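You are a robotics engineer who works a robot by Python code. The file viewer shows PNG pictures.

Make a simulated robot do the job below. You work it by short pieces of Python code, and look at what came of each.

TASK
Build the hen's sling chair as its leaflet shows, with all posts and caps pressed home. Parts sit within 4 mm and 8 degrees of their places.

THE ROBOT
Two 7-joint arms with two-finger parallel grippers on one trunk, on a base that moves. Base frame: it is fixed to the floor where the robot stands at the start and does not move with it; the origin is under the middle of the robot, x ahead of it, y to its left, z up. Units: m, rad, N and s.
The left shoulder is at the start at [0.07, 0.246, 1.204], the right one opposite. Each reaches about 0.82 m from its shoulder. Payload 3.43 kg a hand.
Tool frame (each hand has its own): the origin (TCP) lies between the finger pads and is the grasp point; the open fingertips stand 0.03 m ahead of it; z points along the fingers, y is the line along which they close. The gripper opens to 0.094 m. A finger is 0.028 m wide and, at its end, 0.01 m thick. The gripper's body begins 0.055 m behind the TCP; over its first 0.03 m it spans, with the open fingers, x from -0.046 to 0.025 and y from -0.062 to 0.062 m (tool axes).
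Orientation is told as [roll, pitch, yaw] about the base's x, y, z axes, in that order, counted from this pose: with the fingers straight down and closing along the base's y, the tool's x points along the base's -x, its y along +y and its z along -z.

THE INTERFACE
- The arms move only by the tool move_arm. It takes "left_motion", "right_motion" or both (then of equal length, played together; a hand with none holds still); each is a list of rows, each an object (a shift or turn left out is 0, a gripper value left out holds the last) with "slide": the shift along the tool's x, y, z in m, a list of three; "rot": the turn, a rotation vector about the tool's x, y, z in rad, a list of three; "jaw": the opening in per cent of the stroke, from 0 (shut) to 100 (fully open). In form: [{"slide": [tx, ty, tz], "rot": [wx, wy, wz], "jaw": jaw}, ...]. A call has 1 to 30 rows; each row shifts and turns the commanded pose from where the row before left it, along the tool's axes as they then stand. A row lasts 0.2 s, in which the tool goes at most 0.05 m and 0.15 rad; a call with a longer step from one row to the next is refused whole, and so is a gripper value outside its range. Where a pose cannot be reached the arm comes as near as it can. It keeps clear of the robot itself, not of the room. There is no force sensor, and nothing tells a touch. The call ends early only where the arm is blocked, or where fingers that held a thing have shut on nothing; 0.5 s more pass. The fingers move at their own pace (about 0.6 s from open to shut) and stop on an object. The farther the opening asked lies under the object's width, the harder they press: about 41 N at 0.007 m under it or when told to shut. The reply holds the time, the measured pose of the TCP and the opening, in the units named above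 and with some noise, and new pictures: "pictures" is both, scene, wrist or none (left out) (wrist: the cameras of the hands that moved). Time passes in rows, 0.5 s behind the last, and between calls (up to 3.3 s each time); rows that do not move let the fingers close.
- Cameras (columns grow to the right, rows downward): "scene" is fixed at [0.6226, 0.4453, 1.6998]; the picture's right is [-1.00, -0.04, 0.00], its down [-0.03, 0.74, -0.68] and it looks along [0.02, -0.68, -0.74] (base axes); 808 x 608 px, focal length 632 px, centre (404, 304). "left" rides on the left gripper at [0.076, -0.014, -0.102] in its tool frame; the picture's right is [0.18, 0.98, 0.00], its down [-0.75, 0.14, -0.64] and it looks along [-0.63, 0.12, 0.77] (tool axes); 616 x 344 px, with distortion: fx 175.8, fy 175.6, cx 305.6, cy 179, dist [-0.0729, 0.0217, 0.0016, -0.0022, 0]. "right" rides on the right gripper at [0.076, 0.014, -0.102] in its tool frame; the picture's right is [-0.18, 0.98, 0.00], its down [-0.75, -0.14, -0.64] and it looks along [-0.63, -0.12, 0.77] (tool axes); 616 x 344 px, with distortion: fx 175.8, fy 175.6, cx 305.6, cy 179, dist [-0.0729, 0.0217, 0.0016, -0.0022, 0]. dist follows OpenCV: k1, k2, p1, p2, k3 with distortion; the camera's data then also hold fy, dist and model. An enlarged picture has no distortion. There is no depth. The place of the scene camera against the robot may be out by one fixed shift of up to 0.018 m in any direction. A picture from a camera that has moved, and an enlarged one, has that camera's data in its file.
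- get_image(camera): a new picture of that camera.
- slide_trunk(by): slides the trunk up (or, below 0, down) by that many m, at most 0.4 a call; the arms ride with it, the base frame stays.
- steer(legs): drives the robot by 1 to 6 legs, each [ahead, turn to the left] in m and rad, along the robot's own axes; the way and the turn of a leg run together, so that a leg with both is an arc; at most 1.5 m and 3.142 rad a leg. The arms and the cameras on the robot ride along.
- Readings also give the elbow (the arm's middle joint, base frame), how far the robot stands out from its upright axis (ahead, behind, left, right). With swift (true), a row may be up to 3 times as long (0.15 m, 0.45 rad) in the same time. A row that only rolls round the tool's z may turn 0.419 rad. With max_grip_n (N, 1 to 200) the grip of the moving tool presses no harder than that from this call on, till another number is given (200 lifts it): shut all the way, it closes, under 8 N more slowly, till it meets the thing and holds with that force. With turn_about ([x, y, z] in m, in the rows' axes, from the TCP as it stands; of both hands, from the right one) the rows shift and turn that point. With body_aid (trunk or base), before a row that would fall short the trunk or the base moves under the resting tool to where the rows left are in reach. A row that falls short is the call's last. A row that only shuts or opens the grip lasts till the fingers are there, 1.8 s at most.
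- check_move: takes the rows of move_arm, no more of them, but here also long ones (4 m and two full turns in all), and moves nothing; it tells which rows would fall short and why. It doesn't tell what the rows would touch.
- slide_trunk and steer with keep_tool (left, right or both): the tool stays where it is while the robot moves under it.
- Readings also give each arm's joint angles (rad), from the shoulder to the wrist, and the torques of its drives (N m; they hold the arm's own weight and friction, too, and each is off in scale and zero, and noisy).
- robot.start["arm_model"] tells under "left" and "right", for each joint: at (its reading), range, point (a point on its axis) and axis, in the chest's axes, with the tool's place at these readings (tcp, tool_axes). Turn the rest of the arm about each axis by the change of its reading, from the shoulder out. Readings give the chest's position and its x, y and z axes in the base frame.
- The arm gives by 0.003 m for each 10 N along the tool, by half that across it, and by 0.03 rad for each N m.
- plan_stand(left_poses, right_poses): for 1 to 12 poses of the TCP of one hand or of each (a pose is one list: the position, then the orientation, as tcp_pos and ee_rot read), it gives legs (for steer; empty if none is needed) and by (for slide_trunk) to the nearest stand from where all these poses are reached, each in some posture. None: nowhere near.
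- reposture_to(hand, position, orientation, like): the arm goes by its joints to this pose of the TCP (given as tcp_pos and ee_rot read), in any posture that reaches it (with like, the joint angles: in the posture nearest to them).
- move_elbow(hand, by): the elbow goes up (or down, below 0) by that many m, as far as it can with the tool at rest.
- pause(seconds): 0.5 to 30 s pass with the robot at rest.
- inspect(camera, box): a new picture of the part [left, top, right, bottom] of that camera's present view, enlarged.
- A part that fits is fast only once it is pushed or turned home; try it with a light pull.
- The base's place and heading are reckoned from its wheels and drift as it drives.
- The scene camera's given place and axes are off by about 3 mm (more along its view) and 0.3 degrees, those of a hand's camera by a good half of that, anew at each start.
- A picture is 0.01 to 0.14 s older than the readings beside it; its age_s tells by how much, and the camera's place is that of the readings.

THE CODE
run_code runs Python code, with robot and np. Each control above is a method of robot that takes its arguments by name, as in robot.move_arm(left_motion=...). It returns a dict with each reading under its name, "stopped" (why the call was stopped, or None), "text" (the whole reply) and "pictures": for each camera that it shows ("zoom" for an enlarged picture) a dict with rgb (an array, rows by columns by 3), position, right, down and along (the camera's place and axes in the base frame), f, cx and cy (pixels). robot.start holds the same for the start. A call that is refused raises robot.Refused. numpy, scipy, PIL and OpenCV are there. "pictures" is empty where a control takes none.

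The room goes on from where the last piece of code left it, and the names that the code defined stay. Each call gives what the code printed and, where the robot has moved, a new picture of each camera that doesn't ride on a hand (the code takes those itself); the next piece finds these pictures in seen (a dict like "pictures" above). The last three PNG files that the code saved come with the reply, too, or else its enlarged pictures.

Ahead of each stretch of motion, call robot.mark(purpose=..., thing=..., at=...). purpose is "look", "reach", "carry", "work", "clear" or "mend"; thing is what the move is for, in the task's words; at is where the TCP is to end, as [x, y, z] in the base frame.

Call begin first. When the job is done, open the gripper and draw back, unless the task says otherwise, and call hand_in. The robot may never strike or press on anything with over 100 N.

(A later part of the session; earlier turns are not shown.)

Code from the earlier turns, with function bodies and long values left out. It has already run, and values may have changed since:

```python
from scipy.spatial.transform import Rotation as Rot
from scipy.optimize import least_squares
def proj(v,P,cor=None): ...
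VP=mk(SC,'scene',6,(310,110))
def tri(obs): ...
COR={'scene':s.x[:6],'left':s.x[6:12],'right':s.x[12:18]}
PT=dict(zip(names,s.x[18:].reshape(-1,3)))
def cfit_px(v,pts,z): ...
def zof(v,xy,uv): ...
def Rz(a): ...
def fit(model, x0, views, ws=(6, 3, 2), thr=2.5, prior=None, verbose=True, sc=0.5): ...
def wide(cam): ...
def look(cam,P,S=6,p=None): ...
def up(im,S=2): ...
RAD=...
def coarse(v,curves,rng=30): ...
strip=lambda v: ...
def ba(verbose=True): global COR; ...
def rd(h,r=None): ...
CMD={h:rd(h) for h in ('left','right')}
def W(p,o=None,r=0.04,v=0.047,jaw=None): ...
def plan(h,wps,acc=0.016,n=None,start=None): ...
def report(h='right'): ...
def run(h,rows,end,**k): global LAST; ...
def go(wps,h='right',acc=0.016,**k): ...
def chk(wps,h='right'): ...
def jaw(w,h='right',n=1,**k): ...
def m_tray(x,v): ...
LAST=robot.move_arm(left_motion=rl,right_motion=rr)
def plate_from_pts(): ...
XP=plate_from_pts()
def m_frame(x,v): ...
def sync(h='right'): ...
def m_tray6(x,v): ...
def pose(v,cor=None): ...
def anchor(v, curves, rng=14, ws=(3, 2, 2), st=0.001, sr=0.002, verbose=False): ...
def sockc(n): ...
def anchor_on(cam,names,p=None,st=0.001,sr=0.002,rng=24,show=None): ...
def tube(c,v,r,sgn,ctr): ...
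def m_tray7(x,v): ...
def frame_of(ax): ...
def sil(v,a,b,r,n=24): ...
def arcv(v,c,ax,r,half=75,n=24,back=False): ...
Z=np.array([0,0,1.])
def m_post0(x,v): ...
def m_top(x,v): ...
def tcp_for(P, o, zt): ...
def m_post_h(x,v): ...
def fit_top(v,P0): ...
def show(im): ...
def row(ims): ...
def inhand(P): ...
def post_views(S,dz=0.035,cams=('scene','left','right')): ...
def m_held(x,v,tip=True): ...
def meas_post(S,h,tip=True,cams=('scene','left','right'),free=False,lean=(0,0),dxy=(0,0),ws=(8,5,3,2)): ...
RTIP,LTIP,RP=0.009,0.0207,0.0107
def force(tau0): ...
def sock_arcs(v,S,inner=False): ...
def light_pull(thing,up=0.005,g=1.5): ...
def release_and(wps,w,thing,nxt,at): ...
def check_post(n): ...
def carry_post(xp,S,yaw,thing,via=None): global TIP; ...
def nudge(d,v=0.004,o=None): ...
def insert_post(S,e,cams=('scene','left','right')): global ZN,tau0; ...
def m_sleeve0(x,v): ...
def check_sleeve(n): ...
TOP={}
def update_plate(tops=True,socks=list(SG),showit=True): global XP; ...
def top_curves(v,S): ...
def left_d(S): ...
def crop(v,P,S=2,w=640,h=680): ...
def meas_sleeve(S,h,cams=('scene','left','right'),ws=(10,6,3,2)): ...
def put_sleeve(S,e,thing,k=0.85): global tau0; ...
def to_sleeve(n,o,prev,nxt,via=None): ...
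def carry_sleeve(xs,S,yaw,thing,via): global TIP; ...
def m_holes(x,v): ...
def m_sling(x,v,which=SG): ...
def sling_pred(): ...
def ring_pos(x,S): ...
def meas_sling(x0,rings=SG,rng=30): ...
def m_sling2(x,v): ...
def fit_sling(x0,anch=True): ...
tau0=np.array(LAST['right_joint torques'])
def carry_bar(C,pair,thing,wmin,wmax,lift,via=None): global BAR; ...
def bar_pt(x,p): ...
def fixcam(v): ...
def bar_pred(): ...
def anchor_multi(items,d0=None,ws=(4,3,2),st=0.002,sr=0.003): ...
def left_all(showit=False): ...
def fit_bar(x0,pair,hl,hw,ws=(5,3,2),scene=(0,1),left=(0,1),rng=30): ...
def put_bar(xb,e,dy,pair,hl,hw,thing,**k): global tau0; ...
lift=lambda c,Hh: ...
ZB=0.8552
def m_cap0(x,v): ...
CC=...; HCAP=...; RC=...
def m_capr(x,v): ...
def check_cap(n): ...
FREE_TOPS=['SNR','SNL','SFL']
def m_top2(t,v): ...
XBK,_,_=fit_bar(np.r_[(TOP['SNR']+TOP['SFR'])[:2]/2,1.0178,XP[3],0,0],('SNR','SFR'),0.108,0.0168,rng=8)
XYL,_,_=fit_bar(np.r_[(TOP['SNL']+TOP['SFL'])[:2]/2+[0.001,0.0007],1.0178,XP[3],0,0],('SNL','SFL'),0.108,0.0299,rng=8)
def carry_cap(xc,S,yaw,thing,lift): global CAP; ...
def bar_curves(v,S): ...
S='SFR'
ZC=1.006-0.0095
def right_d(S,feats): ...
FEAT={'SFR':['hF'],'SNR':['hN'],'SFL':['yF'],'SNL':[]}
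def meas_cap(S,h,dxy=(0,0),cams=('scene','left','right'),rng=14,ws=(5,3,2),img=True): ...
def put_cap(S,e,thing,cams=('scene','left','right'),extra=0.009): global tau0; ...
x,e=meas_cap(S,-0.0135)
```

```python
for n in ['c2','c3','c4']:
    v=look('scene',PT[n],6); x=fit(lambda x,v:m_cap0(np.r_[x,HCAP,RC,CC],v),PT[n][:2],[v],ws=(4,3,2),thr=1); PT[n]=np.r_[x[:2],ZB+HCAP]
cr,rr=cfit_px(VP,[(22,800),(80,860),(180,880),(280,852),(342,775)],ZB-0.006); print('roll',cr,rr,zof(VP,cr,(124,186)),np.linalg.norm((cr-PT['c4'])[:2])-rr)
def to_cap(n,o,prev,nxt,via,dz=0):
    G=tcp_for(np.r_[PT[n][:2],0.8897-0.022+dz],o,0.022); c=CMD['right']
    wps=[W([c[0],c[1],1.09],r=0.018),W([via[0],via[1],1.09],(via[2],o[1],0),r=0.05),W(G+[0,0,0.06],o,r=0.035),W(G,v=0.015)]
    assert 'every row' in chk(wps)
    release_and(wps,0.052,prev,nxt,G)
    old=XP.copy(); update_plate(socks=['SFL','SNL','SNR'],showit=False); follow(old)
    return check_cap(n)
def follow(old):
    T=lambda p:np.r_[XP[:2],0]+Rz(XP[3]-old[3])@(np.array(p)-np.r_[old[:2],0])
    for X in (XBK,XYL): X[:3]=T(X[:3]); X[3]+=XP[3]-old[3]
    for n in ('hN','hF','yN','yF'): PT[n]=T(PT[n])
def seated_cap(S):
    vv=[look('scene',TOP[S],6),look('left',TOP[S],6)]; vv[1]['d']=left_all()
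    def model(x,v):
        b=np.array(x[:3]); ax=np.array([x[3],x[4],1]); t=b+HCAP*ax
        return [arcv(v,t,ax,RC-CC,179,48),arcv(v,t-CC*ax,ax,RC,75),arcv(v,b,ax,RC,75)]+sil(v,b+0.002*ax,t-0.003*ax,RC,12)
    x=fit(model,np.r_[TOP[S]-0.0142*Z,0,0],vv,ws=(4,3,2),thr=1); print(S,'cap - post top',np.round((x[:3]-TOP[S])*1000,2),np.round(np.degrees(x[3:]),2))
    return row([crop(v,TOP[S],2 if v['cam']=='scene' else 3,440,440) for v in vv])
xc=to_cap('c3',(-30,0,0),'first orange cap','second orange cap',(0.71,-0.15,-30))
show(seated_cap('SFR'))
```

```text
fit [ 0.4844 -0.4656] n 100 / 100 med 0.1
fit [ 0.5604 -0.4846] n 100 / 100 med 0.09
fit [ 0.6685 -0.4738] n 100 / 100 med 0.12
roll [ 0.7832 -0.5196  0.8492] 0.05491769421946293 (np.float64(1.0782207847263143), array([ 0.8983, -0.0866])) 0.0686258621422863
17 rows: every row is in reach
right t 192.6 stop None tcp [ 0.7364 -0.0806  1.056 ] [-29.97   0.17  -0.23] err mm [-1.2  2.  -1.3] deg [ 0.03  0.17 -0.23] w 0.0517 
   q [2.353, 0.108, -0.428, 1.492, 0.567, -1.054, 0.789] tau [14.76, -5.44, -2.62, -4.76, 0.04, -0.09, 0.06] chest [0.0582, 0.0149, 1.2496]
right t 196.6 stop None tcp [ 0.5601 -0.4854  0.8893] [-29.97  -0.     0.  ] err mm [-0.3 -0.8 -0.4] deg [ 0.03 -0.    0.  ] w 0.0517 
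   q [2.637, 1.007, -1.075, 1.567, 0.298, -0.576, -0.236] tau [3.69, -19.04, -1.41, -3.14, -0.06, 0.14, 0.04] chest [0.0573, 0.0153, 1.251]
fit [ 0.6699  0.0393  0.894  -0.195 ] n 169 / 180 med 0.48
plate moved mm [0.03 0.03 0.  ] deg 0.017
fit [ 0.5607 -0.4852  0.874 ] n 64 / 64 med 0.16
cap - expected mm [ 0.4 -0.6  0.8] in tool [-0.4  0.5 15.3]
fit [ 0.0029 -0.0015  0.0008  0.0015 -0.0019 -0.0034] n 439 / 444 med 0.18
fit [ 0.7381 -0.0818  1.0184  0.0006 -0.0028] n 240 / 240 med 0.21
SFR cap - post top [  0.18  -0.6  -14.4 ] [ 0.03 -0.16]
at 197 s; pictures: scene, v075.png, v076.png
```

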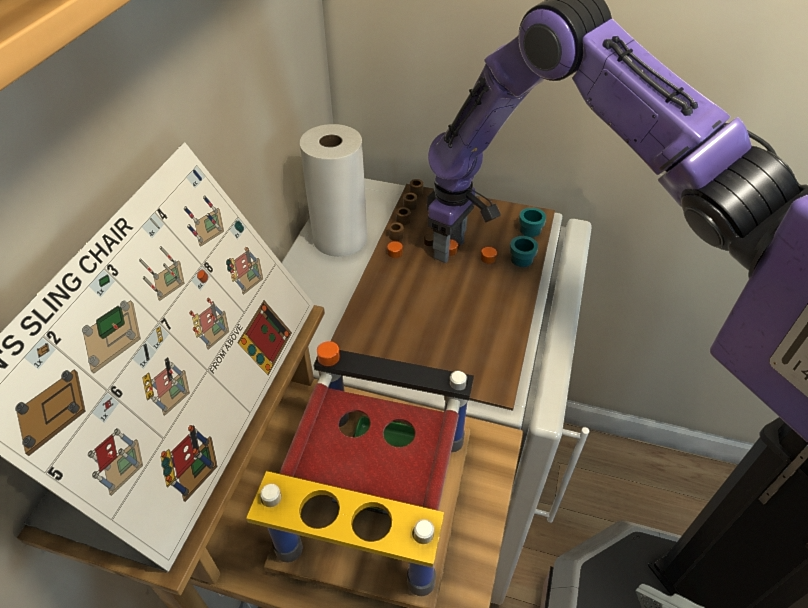

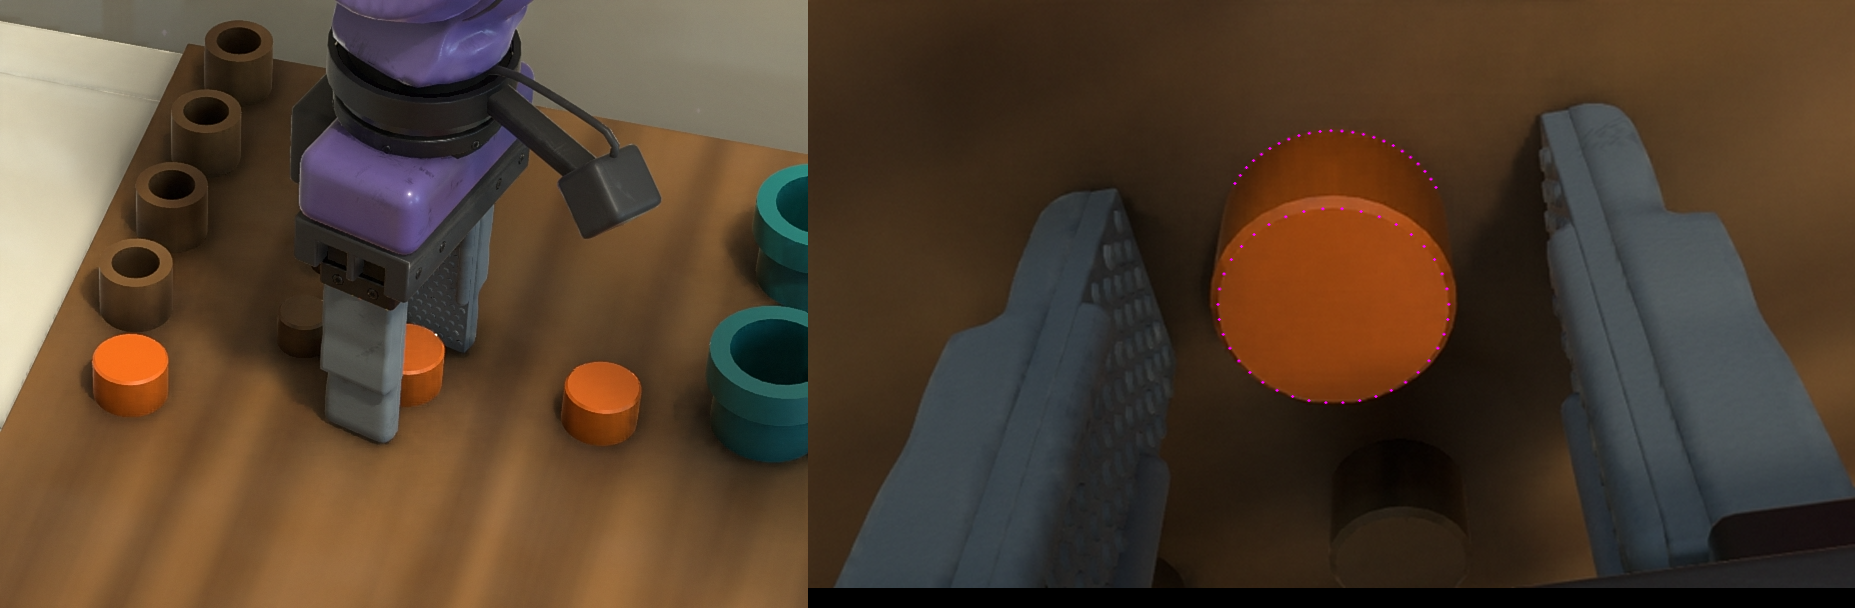

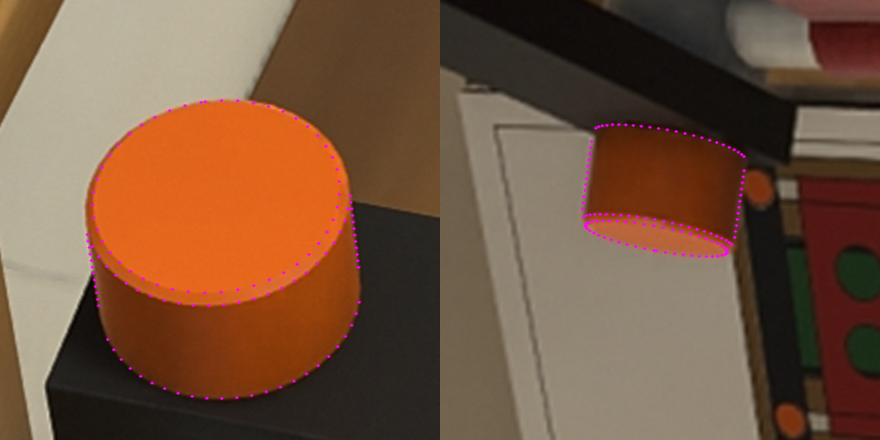

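```python
import inspect as _i
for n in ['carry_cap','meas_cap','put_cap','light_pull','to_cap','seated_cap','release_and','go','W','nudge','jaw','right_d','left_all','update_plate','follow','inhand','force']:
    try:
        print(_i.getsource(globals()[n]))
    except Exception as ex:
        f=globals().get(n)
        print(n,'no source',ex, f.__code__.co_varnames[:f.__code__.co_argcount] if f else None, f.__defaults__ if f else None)
print(xc, CMD['right'], rd('right'))
print(TOP, FREE_TOPS)
show(row([wide('right'),wide('left')]))
```

```text
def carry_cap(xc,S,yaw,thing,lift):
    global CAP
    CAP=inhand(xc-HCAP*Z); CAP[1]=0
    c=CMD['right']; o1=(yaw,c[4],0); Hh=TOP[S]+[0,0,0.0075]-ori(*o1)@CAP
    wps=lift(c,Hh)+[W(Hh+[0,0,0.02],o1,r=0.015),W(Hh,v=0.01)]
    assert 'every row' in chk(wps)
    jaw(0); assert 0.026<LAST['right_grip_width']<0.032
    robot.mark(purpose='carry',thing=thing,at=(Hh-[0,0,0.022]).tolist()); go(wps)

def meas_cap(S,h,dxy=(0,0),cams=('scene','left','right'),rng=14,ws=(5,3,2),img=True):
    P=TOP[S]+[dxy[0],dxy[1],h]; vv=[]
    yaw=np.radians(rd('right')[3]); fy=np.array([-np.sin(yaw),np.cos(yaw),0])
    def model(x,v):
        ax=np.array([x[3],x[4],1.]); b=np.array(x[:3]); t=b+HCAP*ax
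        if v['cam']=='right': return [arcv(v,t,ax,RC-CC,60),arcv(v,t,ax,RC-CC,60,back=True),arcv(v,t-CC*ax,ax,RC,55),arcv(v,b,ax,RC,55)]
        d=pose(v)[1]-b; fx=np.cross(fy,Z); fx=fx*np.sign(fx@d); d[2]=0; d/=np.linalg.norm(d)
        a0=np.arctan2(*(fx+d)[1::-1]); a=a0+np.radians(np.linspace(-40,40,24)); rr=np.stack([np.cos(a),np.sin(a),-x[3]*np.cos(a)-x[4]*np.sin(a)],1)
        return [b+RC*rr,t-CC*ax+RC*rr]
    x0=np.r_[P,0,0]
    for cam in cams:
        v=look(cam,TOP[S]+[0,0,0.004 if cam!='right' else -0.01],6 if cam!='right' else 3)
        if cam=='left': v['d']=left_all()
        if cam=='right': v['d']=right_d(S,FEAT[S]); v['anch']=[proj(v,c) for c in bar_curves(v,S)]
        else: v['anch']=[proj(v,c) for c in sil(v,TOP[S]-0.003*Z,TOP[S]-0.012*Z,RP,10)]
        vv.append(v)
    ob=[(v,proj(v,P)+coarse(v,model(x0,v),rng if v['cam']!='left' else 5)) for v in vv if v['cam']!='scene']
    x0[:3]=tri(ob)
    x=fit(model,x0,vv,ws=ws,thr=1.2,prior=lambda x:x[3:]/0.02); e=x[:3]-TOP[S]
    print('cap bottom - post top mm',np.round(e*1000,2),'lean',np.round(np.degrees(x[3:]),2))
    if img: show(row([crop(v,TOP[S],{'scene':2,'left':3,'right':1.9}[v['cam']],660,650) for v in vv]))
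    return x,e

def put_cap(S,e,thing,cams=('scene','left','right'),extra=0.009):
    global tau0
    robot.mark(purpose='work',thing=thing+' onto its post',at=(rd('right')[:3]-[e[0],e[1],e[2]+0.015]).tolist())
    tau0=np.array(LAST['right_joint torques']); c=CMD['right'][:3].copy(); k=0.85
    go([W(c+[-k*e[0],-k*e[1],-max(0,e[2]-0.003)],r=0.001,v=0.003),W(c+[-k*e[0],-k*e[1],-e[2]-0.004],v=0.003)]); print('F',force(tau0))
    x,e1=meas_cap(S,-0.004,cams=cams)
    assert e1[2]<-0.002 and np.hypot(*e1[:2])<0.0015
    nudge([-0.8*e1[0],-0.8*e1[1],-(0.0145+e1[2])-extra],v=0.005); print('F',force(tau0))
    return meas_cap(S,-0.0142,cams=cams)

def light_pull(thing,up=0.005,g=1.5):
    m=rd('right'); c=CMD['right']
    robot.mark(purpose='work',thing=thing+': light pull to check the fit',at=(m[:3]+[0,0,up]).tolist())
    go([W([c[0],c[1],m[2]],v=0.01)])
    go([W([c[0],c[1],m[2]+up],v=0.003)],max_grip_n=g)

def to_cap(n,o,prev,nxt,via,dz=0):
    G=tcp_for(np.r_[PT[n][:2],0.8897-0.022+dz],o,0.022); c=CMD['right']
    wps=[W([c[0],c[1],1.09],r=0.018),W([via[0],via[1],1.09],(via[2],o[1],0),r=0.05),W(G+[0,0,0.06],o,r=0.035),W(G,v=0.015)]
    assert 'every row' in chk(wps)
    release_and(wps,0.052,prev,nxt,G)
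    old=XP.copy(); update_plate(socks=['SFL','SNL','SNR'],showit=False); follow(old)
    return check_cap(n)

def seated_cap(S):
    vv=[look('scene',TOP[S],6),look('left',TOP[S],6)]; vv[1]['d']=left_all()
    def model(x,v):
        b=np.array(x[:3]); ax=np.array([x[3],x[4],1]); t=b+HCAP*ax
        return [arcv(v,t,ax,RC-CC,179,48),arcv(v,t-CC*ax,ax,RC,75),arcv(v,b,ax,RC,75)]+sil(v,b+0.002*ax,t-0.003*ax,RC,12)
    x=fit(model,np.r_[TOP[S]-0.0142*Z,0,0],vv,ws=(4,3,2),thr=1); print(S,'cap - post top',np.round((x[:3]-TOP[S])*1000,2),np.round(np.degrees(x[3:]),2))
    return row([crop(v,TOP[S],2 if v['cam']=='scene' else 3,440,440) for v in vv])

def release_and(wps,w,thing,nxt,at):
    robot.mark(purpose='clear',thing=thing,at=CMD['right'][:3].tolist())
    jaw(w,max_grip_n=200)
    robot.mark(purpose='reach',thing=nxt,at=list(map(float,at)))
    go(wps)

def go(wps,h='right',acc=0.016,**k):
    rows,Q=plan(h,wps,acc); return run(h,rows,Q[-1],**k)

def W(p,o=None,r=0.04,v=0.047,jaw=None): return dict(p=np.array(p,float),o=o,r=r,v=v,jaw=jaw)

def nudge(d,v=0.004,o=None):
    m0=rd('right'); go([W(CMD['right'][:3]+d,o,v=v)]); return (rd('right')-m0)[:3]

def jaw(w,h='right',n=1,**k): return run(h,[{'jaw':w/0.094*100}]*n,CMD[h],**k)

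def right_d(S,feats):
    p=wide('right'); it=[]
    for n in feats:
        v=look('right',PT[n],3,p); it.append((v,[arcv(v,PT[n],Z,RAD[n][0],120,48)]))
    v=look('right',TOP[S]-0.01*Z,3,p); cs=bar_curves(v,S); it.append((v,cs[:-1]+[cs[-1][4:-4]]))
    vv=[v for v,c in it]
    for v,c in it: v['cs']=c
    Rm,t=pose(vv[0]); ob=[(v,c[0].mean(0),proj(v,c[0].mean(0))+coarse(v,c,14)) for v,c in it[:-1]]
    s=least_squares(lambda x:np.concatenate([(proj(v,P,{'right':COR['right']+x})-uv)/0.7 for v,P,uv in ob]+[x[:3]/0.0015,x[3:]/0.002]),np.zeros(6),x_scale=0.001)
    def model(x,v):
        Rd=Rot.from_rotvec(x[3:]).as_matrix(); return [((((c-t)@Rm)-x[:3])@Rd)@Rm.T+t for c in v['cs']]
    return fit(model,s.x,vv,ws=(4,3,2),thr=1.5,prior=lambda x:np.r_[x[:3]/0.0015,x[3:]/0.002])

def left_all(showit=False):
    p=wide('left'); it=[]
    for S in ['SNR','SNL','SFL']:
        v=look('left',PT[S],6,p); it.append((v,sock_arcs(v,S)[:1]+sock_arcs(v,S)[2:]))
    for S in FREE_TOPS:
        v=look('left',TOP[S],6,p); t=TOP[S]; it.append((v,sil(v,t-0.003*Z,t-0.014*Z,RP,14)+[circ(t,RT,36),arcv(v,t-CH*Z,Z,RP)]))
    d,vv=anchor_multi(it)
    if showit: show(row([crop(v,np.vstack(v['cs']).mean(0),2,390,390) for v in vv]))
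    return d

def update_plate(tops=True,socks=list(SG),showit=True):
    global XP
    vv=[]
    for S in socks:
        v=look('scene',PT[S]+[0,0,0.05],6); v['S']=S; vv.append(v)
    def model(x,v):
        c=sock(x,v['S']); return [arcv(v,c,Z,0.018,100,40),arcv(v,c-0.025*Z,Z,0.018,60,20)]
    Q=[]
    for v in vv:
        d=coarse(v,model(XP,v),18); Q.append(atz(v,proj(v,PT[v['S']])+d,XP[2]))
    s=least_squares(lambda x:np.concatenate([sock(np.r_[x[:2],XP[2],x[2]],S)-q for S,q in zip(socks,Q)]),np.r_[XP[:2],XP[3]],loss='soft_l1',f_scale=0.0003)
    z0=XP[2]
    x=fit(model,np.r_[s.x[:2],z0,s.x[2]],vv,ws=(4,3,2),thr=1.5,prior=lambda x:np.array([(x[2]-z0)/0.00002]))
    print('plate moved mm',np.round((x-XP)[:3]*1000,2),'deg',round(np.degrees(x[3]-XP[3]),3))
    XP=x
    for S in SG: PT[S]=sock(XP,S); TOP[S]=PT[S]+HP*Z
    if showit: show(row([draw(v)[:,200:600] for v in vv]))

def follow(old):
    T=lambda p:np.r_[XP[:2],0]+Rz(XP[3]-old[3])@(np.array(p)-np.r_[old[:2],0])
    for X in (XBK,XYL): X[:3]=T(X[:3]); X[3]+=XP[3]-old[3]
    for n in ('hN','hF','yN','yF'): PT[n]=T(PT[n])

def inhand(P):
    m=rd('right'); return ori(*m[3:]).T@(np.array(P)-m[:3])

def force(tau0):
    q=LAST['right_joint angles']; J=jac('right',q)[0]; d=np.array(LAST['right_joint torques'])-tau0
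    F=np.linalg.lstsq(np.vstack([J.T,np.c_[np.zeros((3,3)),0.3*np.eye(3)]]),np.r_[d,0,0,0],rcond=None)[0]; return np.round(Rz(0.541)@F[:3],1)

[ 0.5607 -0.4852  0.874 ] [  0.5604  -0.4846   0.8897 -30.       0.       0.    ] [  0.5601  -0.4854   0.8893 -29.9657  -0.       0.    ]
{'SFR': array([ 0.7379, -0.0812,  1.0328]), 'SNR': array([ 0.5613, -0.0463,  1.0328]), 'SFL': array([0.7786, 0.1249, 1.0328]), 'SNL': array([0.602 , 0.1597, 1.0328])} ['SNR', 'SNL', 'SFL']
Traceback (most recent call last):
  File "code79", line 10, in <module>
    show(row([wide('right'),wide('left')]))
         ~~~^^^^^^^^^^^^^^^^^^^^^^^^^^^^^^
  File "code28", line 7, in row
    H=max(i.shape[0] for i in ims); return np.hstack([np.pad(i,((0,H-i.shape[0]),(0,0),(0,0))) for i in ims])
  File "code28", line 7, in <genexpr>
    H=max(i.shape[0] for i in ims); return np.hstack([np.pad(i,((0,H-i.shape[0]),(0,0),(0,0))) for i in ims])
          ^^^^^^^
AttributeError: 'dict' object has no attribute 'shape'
at 197 s; pictures: none, as the robot has not moved
```

```python
show(np.vstack([row([wide('right')['rgb'],wide('left')['rgb']]),np.pad(wide('scene')['rgb'],((0,0),(0,1232-808),(0,0)))]))
```

```text
at 197 s; pictures: v077.png
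```

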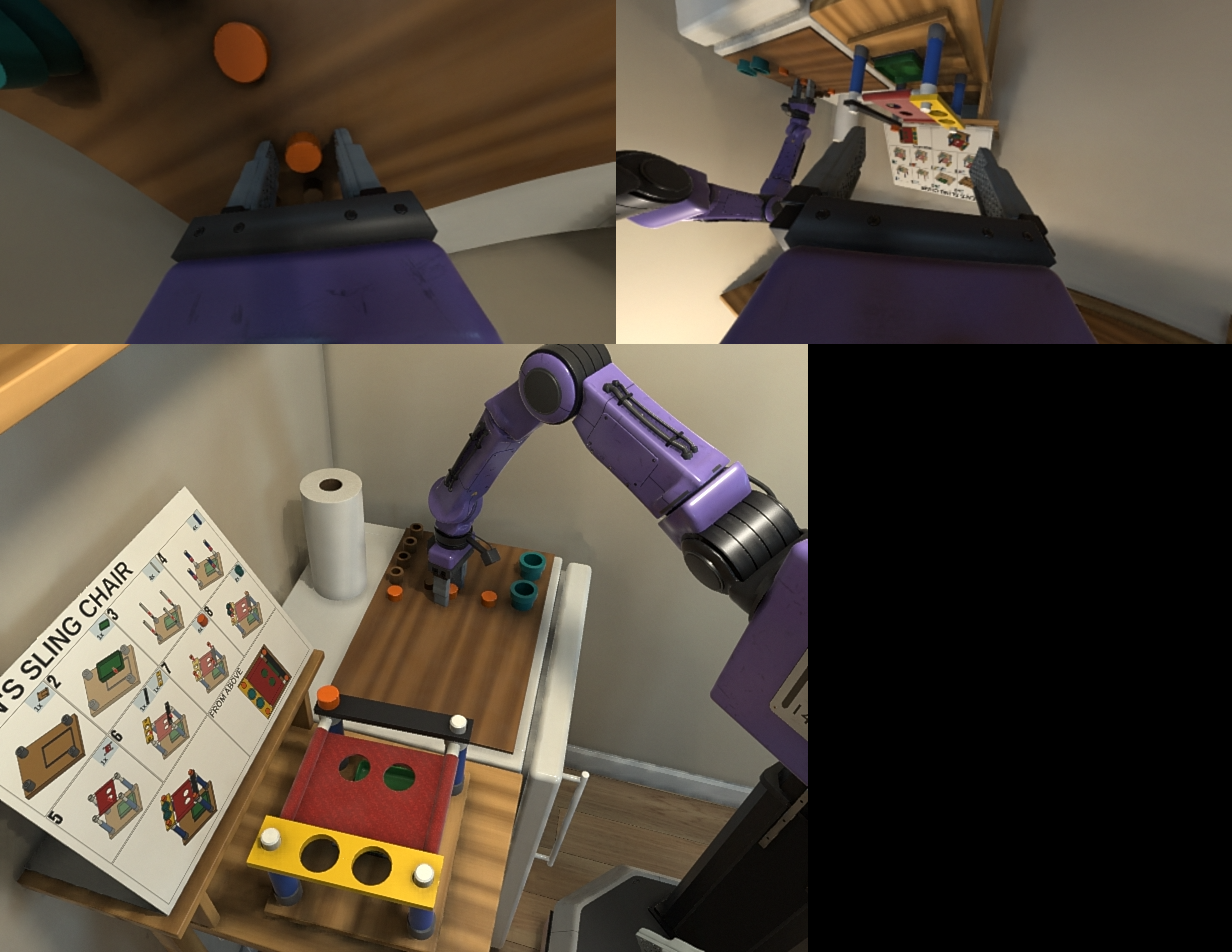

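```python
S='SNR'; FREE_TOPS=['SNL','SFL']
carry_cap(xc,S,-25,'second orange cap',lambda c,Hh:[W(c[:3]+[0,0,0.06],r=0.04),W([0.56,-0.17,Hh[2]+0.02],(-25,c[4],0),r=0.05)])
print(LAST['right_grip_width'],CAP)
x,e=meas_cap(S,0.007)
```

```text
16 rows: every row is in reach
right t 197.4 stop None tcp [ 0.5601 -0.4852  0.8894] [-29.97  -0.     0.  ] err mm [-0.3 -0.6 -0.3] deg [ 0.03 -0.    0.  ] w 0.028 
   q [2.637, 1.007, -1.075, 1.567, 0.298, -0.574, -0.236] tau [4.2, -18.41, -1.84, -3.13, 0.0, 0.02, 0.04] chest [0.0573, 0.0153, 1.251]
right t 201.2 stop None tcp [ 0.5608 -0.0445  1.0729] [-25.1    0.17   0.17] err mm [-0.1  1.6 -0.7] deg [-0.1   0.17  0.17] w 0.028 
   q [2.761, -0.244, -0.307, 2.204, 0.745, -0.813, 0.56] tau [9.95, -0.01, -2.88, -3.4, -0.02, 0.13, 0.05] chest [0.057, 0.0155, 1.2511]
0.028 [-0.0004  0.      0.0333]
fit [ 0.0037  0.0005 -0.002   0.0014 -0.004  -0.0031] n 344 / 356 med 0.29
fit [-0.0004 -0.0001  0.0007 -0.0001 -0.0003  0.0002] n 99 / 100 med 0.1
fit [ 0.5626 -0.0433  1.0398 -0.0113 -0.0076] n 178 / 192 med 0.23
cap bottom - post top mm [1.31 2.95 6.98] lean [-0.64 -0.43]
at 201 s; pictures: scene, v078.png
```

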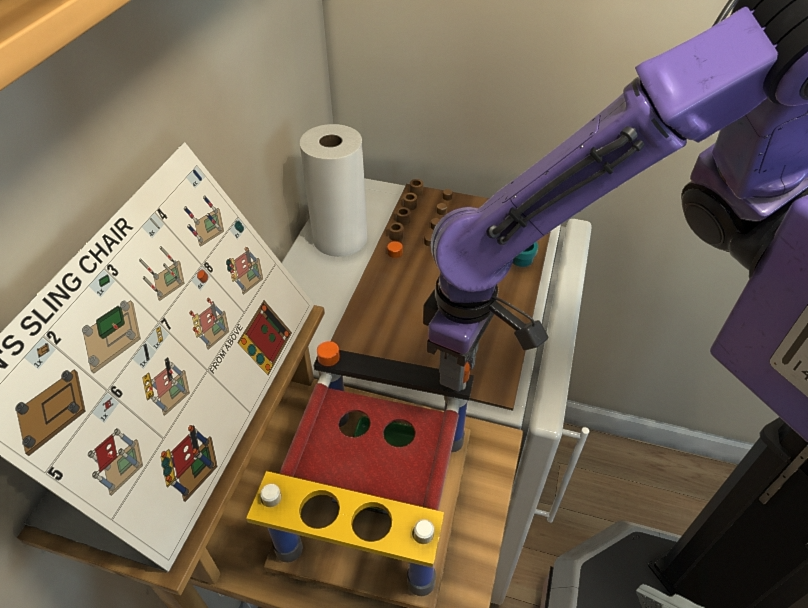

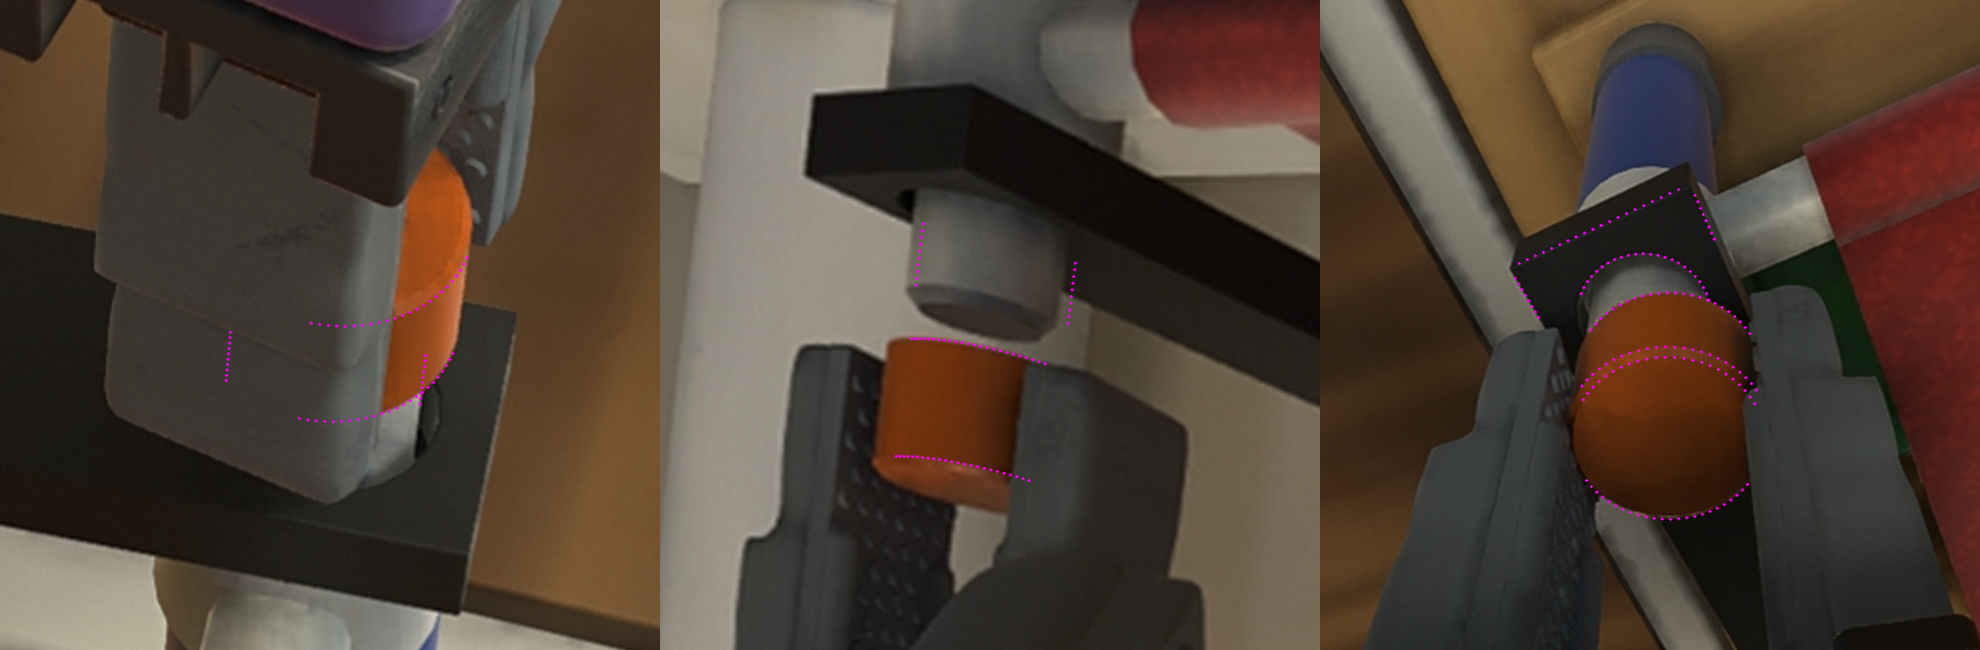

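```python
FREE_TOPS=['SNR','SNL','SFL']
d=left_all(showit=True)
x,e=meas_cap(S,0.007,dxy=e[:2])
```

```text
fit [ 0.0031 -0.0013  0.0002 -0.0009 -0.0019 -0.0032] n 439 / 444 med 0.18
fit [ 0.0031 -0.0013  0.0002 -0.0009 -0.002  -0.0033] n 436 / 444 med 0.18
fit [-0.0004 -0.0001  0.0007 -0.0001 -0.0003  0.0002] n 97 / 100 med 0.1
fit [ 0.5625 -0.0434  1.0399 -0.008  -0.0024] n 178 / 192 med 0.24
cap bottom - post top mm [1.22 2.87 7.09] lean [-0.46 -0.14]
at 201 s; pictures: v079.png, v080.png
```

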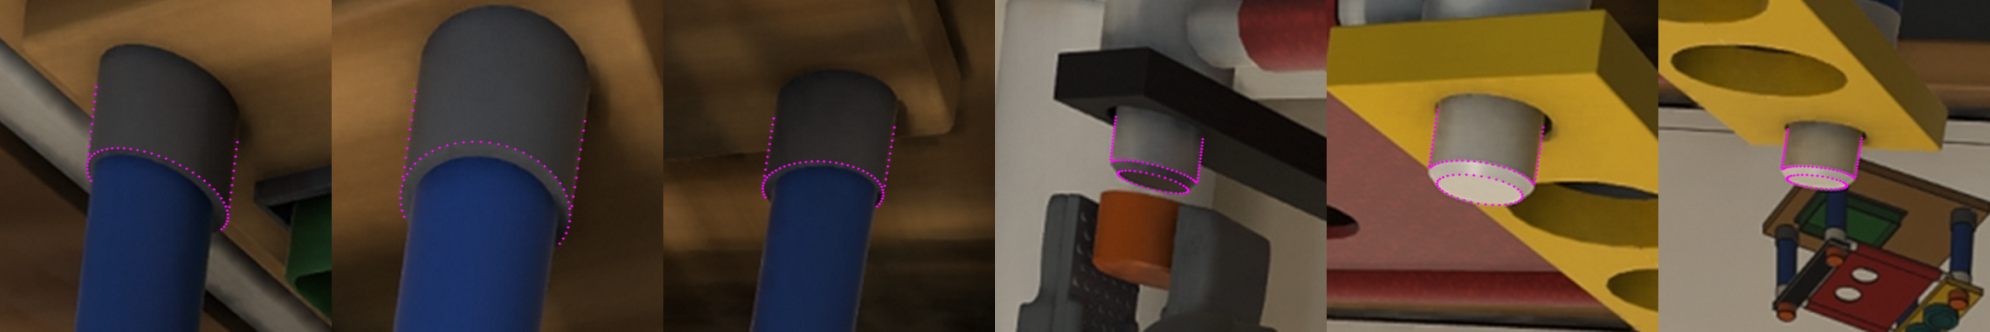

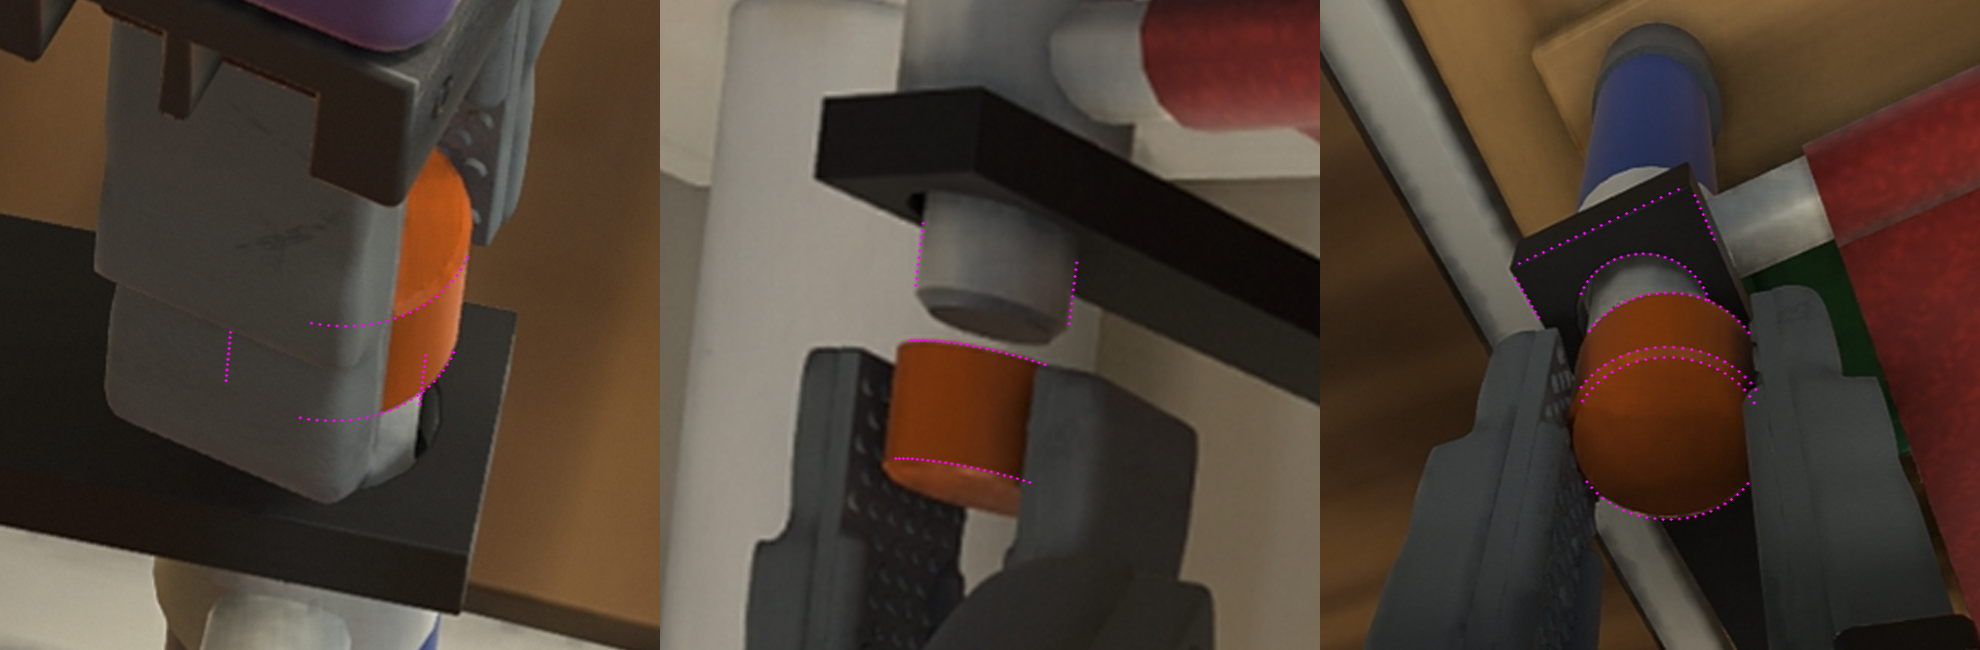

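```python
FREE_TOPS=['SNL','SFL']
x,e=put_cap(S,e,'second orange cap')
```

```text
right t 202.8 stop None tcp [ 0.5598 -0.0479  1.0621] [-25.1    0.17   0.17] err mm [-0.1  0.6 -0.5] deg [-0.1   0.17  0.17] w 0.028 
   q [2.74, -0.227, -0.307, 2.217, 0.742, -0.771, 0.532] tau [9.67, -0.48, -2.82, -3.61, 0.01, 0.02, 0.06] chest [0.0572, 0.0154, 1.251]
F [ 0.8  1.1 -0.1]
fit [ 0.003  -0.0009 -0.0002  0.     -0.0023 -0.0022] n 343 / 356 med 0.25
fit [ 0.0004 -0.0016 -0.0005 -0.0001 -0.0006  0.0017] n 99 / 100 med 0.14
fit [ 0.5613 -0.0473  1.0291 -0.0044 -0.0025] n 179 / 192 med 0.15
cap bottom - post top mm [ 0.01 -0.97 -3.74] lean [-0.25 -0.14]
right t 204.2 stop None tcp [ 0.5585 -0.0484  1.0537] [-25.15   0.29   0.17] err mm [-1.4 -0.6 10.9] deg [-0.15  0.29  0.17] w 0.028 
   q [2.702, -0.213, -0.3, 2.206, 0.742, -0.731, 0.517] tau [2.0, 1.96, 0.14, -0.41, 0.57, -0.12, 0.05] chest [0.0547, 0.0151, 1.2505]
F [  5.    3.3 -24.9]
fit [ 0.0032 -0.0014  0.0004  0.0017 -0.0013 -0.0024] n 353 / 356 med 0.19
fit [-0.0004 -0.0009 -0.0008  0.      0.0001  0.0006] n 92 / 100 med 0.3
fit [ 0.5606 -0.0472  1.0191 -0.0018  0.0025] n 183 / 192 med 0.23
cap bottom - post top mm [ -0.7   -0.87 -13.74] lean [-0.11  0.14]
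at 204 s; pictures: scene, v081.png, v082.png
```

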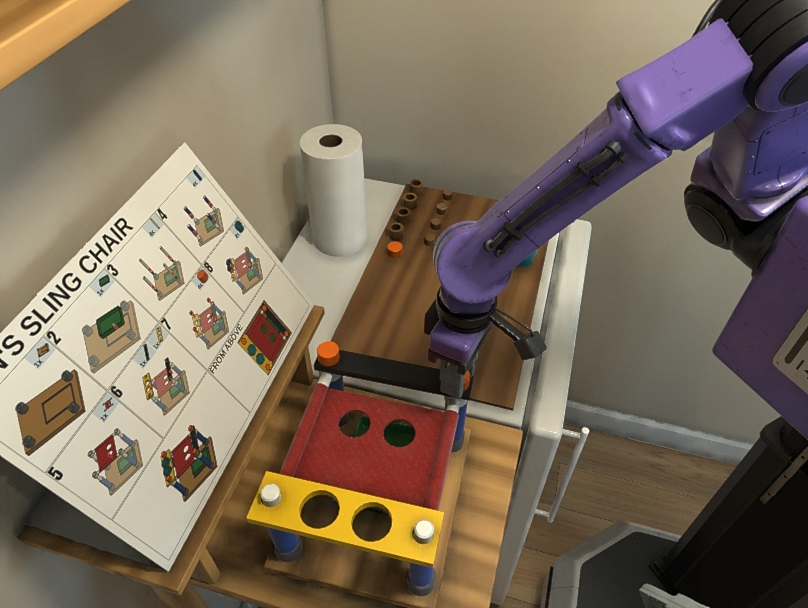

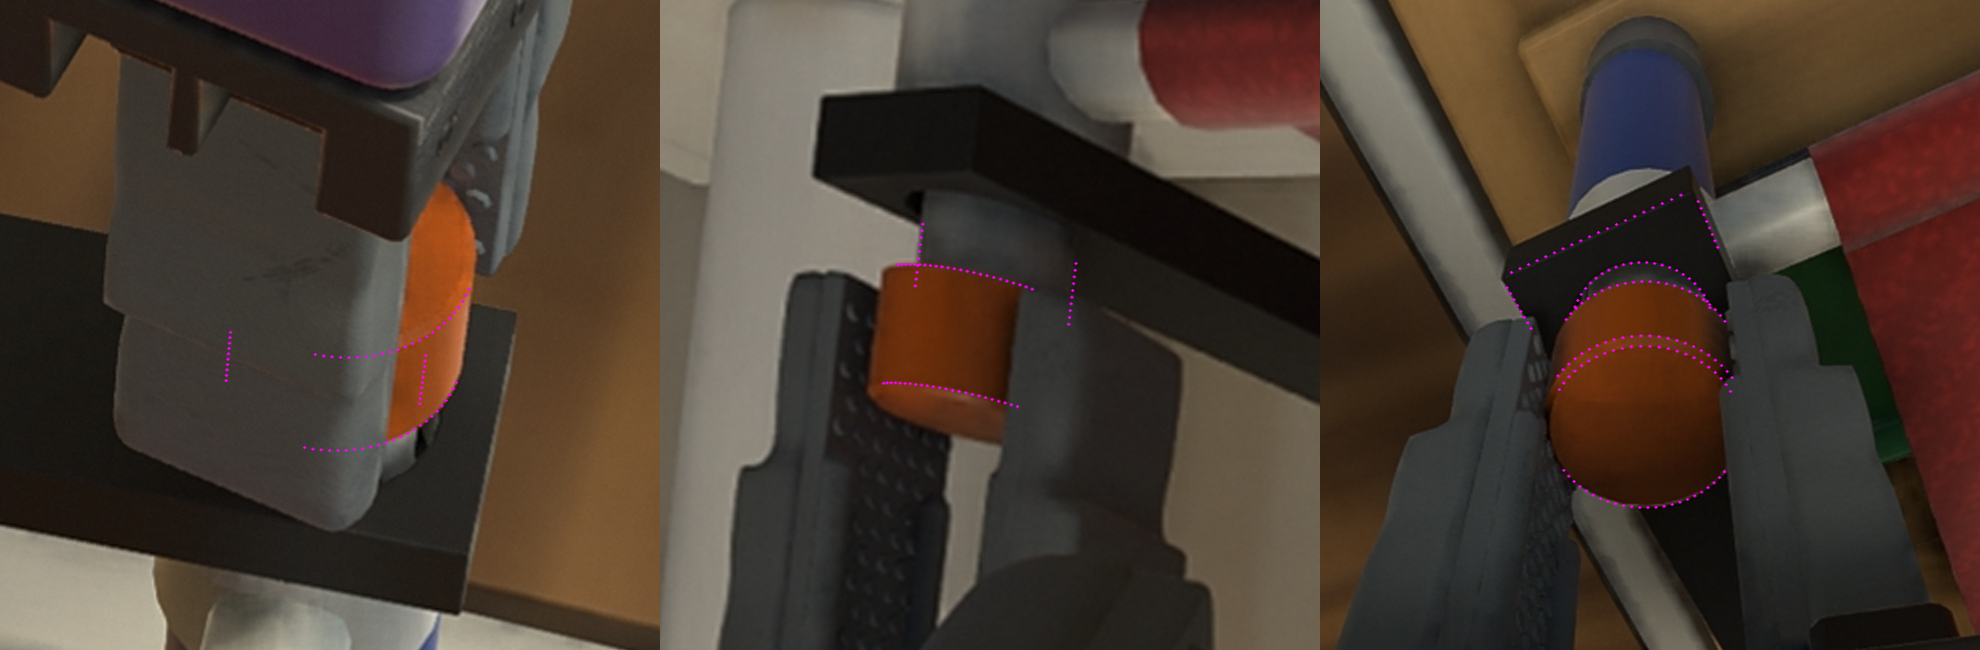

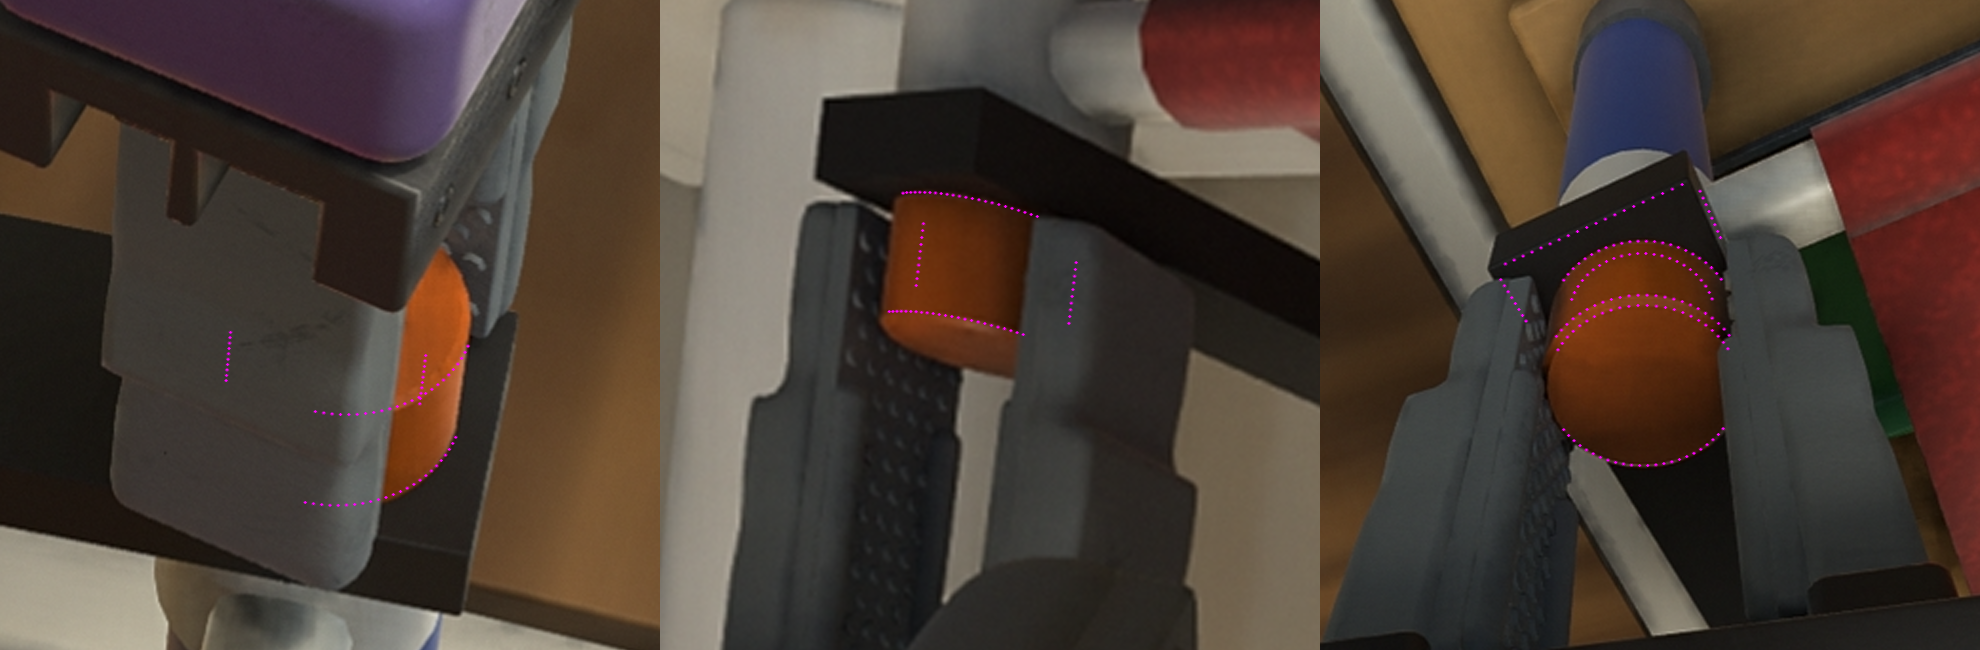

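```python
for cams in [('scene','left'),('left','right'),('scene','left','right')]:
    try:
        if cams==('scene','left'):
            continue
        x,e=meas_cap(S,-0.0142,cams=cams,img=False)
    except Exception as ex: print(ex)
v=look('left',TOP[S]-0.014*Z,6); v['d']=left_all()
show(up(v['rgb'],3))
```

```text
fit [ 0.0032 -0.0014  0.0004  0.0017 -0.0013 -0.0024] n 353 / 356 med 0.18
fit [-0.0005 -0.0009 -0.0009  0.0001  0.0004  0.0004] n 93 / 100 med 0.3
fit [ 0.5606 -0.0473  1.0191 -0.0004  0.0028] n 142 / 144 med 0.19
cap bottom - post top mm [ -0.72  -1.04 -13.78] lean [-0.02  0.16]
fit [ 0.0032 -0.0014  0.0004  0.0017 -0.0013 -0.0025] n 353 / 356 med 0.19
fit [-0.0005 -0.0009 -0.0009  0.      0.0003  0.0004] n 93 / 100 med 0.3
fit [ 0.5606 -0.0473  1.0191 -0.0017  0.002 ] n 179 / 192 med 0.23
cap bottom - post top mm [ -0.71  -0.99 -13.78] lean [-0.1   0.12]
fit [ 0.0032 -0.0014  0.0004  0.0017 -0.0013 -0.0025] n 352 / 356 med 0.2
at 204 s; pictures: v083.png
```

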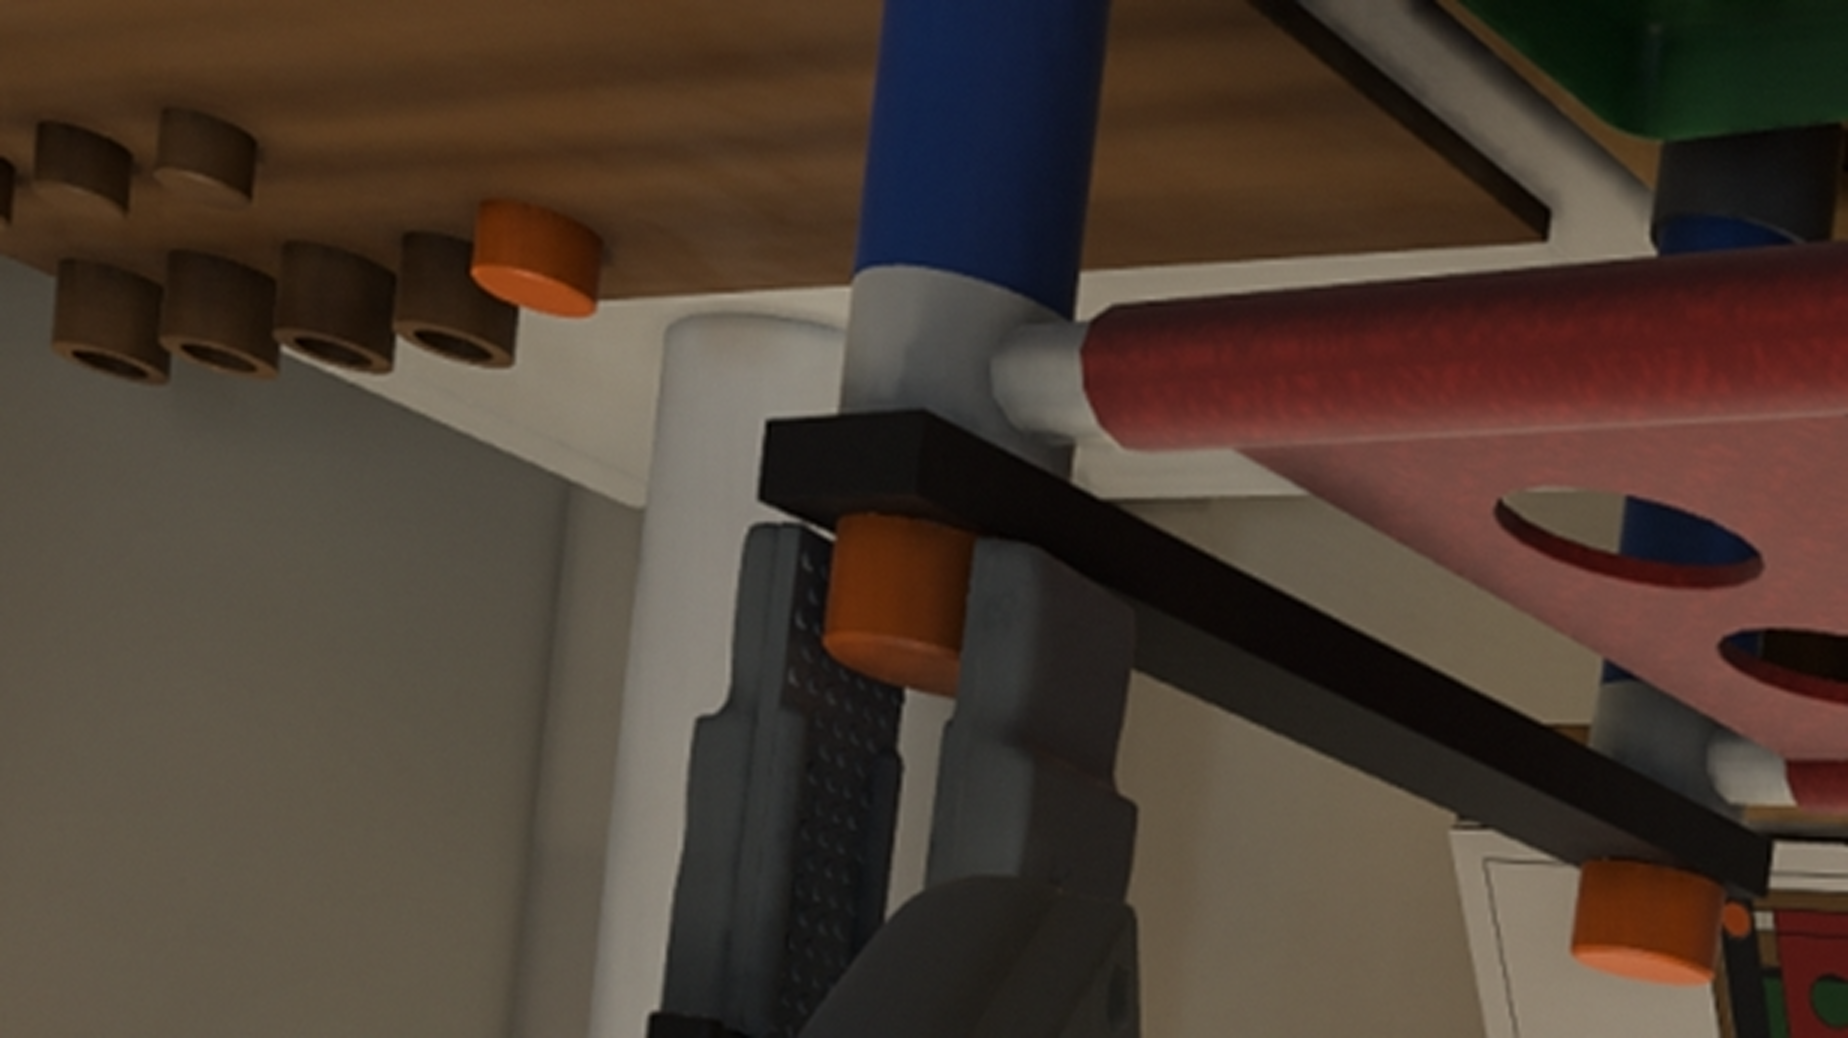

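```python
light_pull('second orange cap',up=0.003,g=1.0); print('F',force(tau0)); x,e=meas_cap(S,-0.0135)
```

```text
right t 204.9 stop None tcp [ 0.5587 -0.0484  1.0537] [-25.21   0.11   0.11] err mm [-1.2 -0.6  0. ] deg [-0.21  0.11  0.11] w 0.028 
   q [2.714, -0.218, -0.298, 2.215, 0.74, -0.738, 0.524] tau [11.43, -1.04, -2.21, -3.89, 0.33, 0.32, 0.03] chest [0.0574, 0.0153, 1.2495]
right t 205.8 stop None tcp [ 0.5607 -0.0476  1.0546] [-25.04  -0.06  -0.17] err mm [ 0.8  0.2 -2.1] deg [-0.04 -0.06 -0.17] w 0.0289 
   q [2.716, -0.218, -0.3, 2.211, 0.737, -0.749, 0.527] tau [12.7, -0.68, -3.41, -4.27, 0.11, 0.41, 0.01] chest [0.0576, 0.0157, 1.25]
F [-3.3 -0.1  7.7]
fit [ 0.0028 -0.0025  0.0007  0.0001 -0.0013 -0.0023] n 346 / 356 med 0.19
fit [-0.0004 -0.0007  0.0003 -0.0004 -0.0009  0.0016] n 93 / 100 med 0.15
fit [ 0.5608 -0.0466  1.0191 -0.0028  0.0012] n 177 / 192 med 0.2
cap bottom - post top mm [ -0.55  -0.26 -13.7 ] lean [-0.16  0.07]
at 206 s; pictures: scene, v084.png
```

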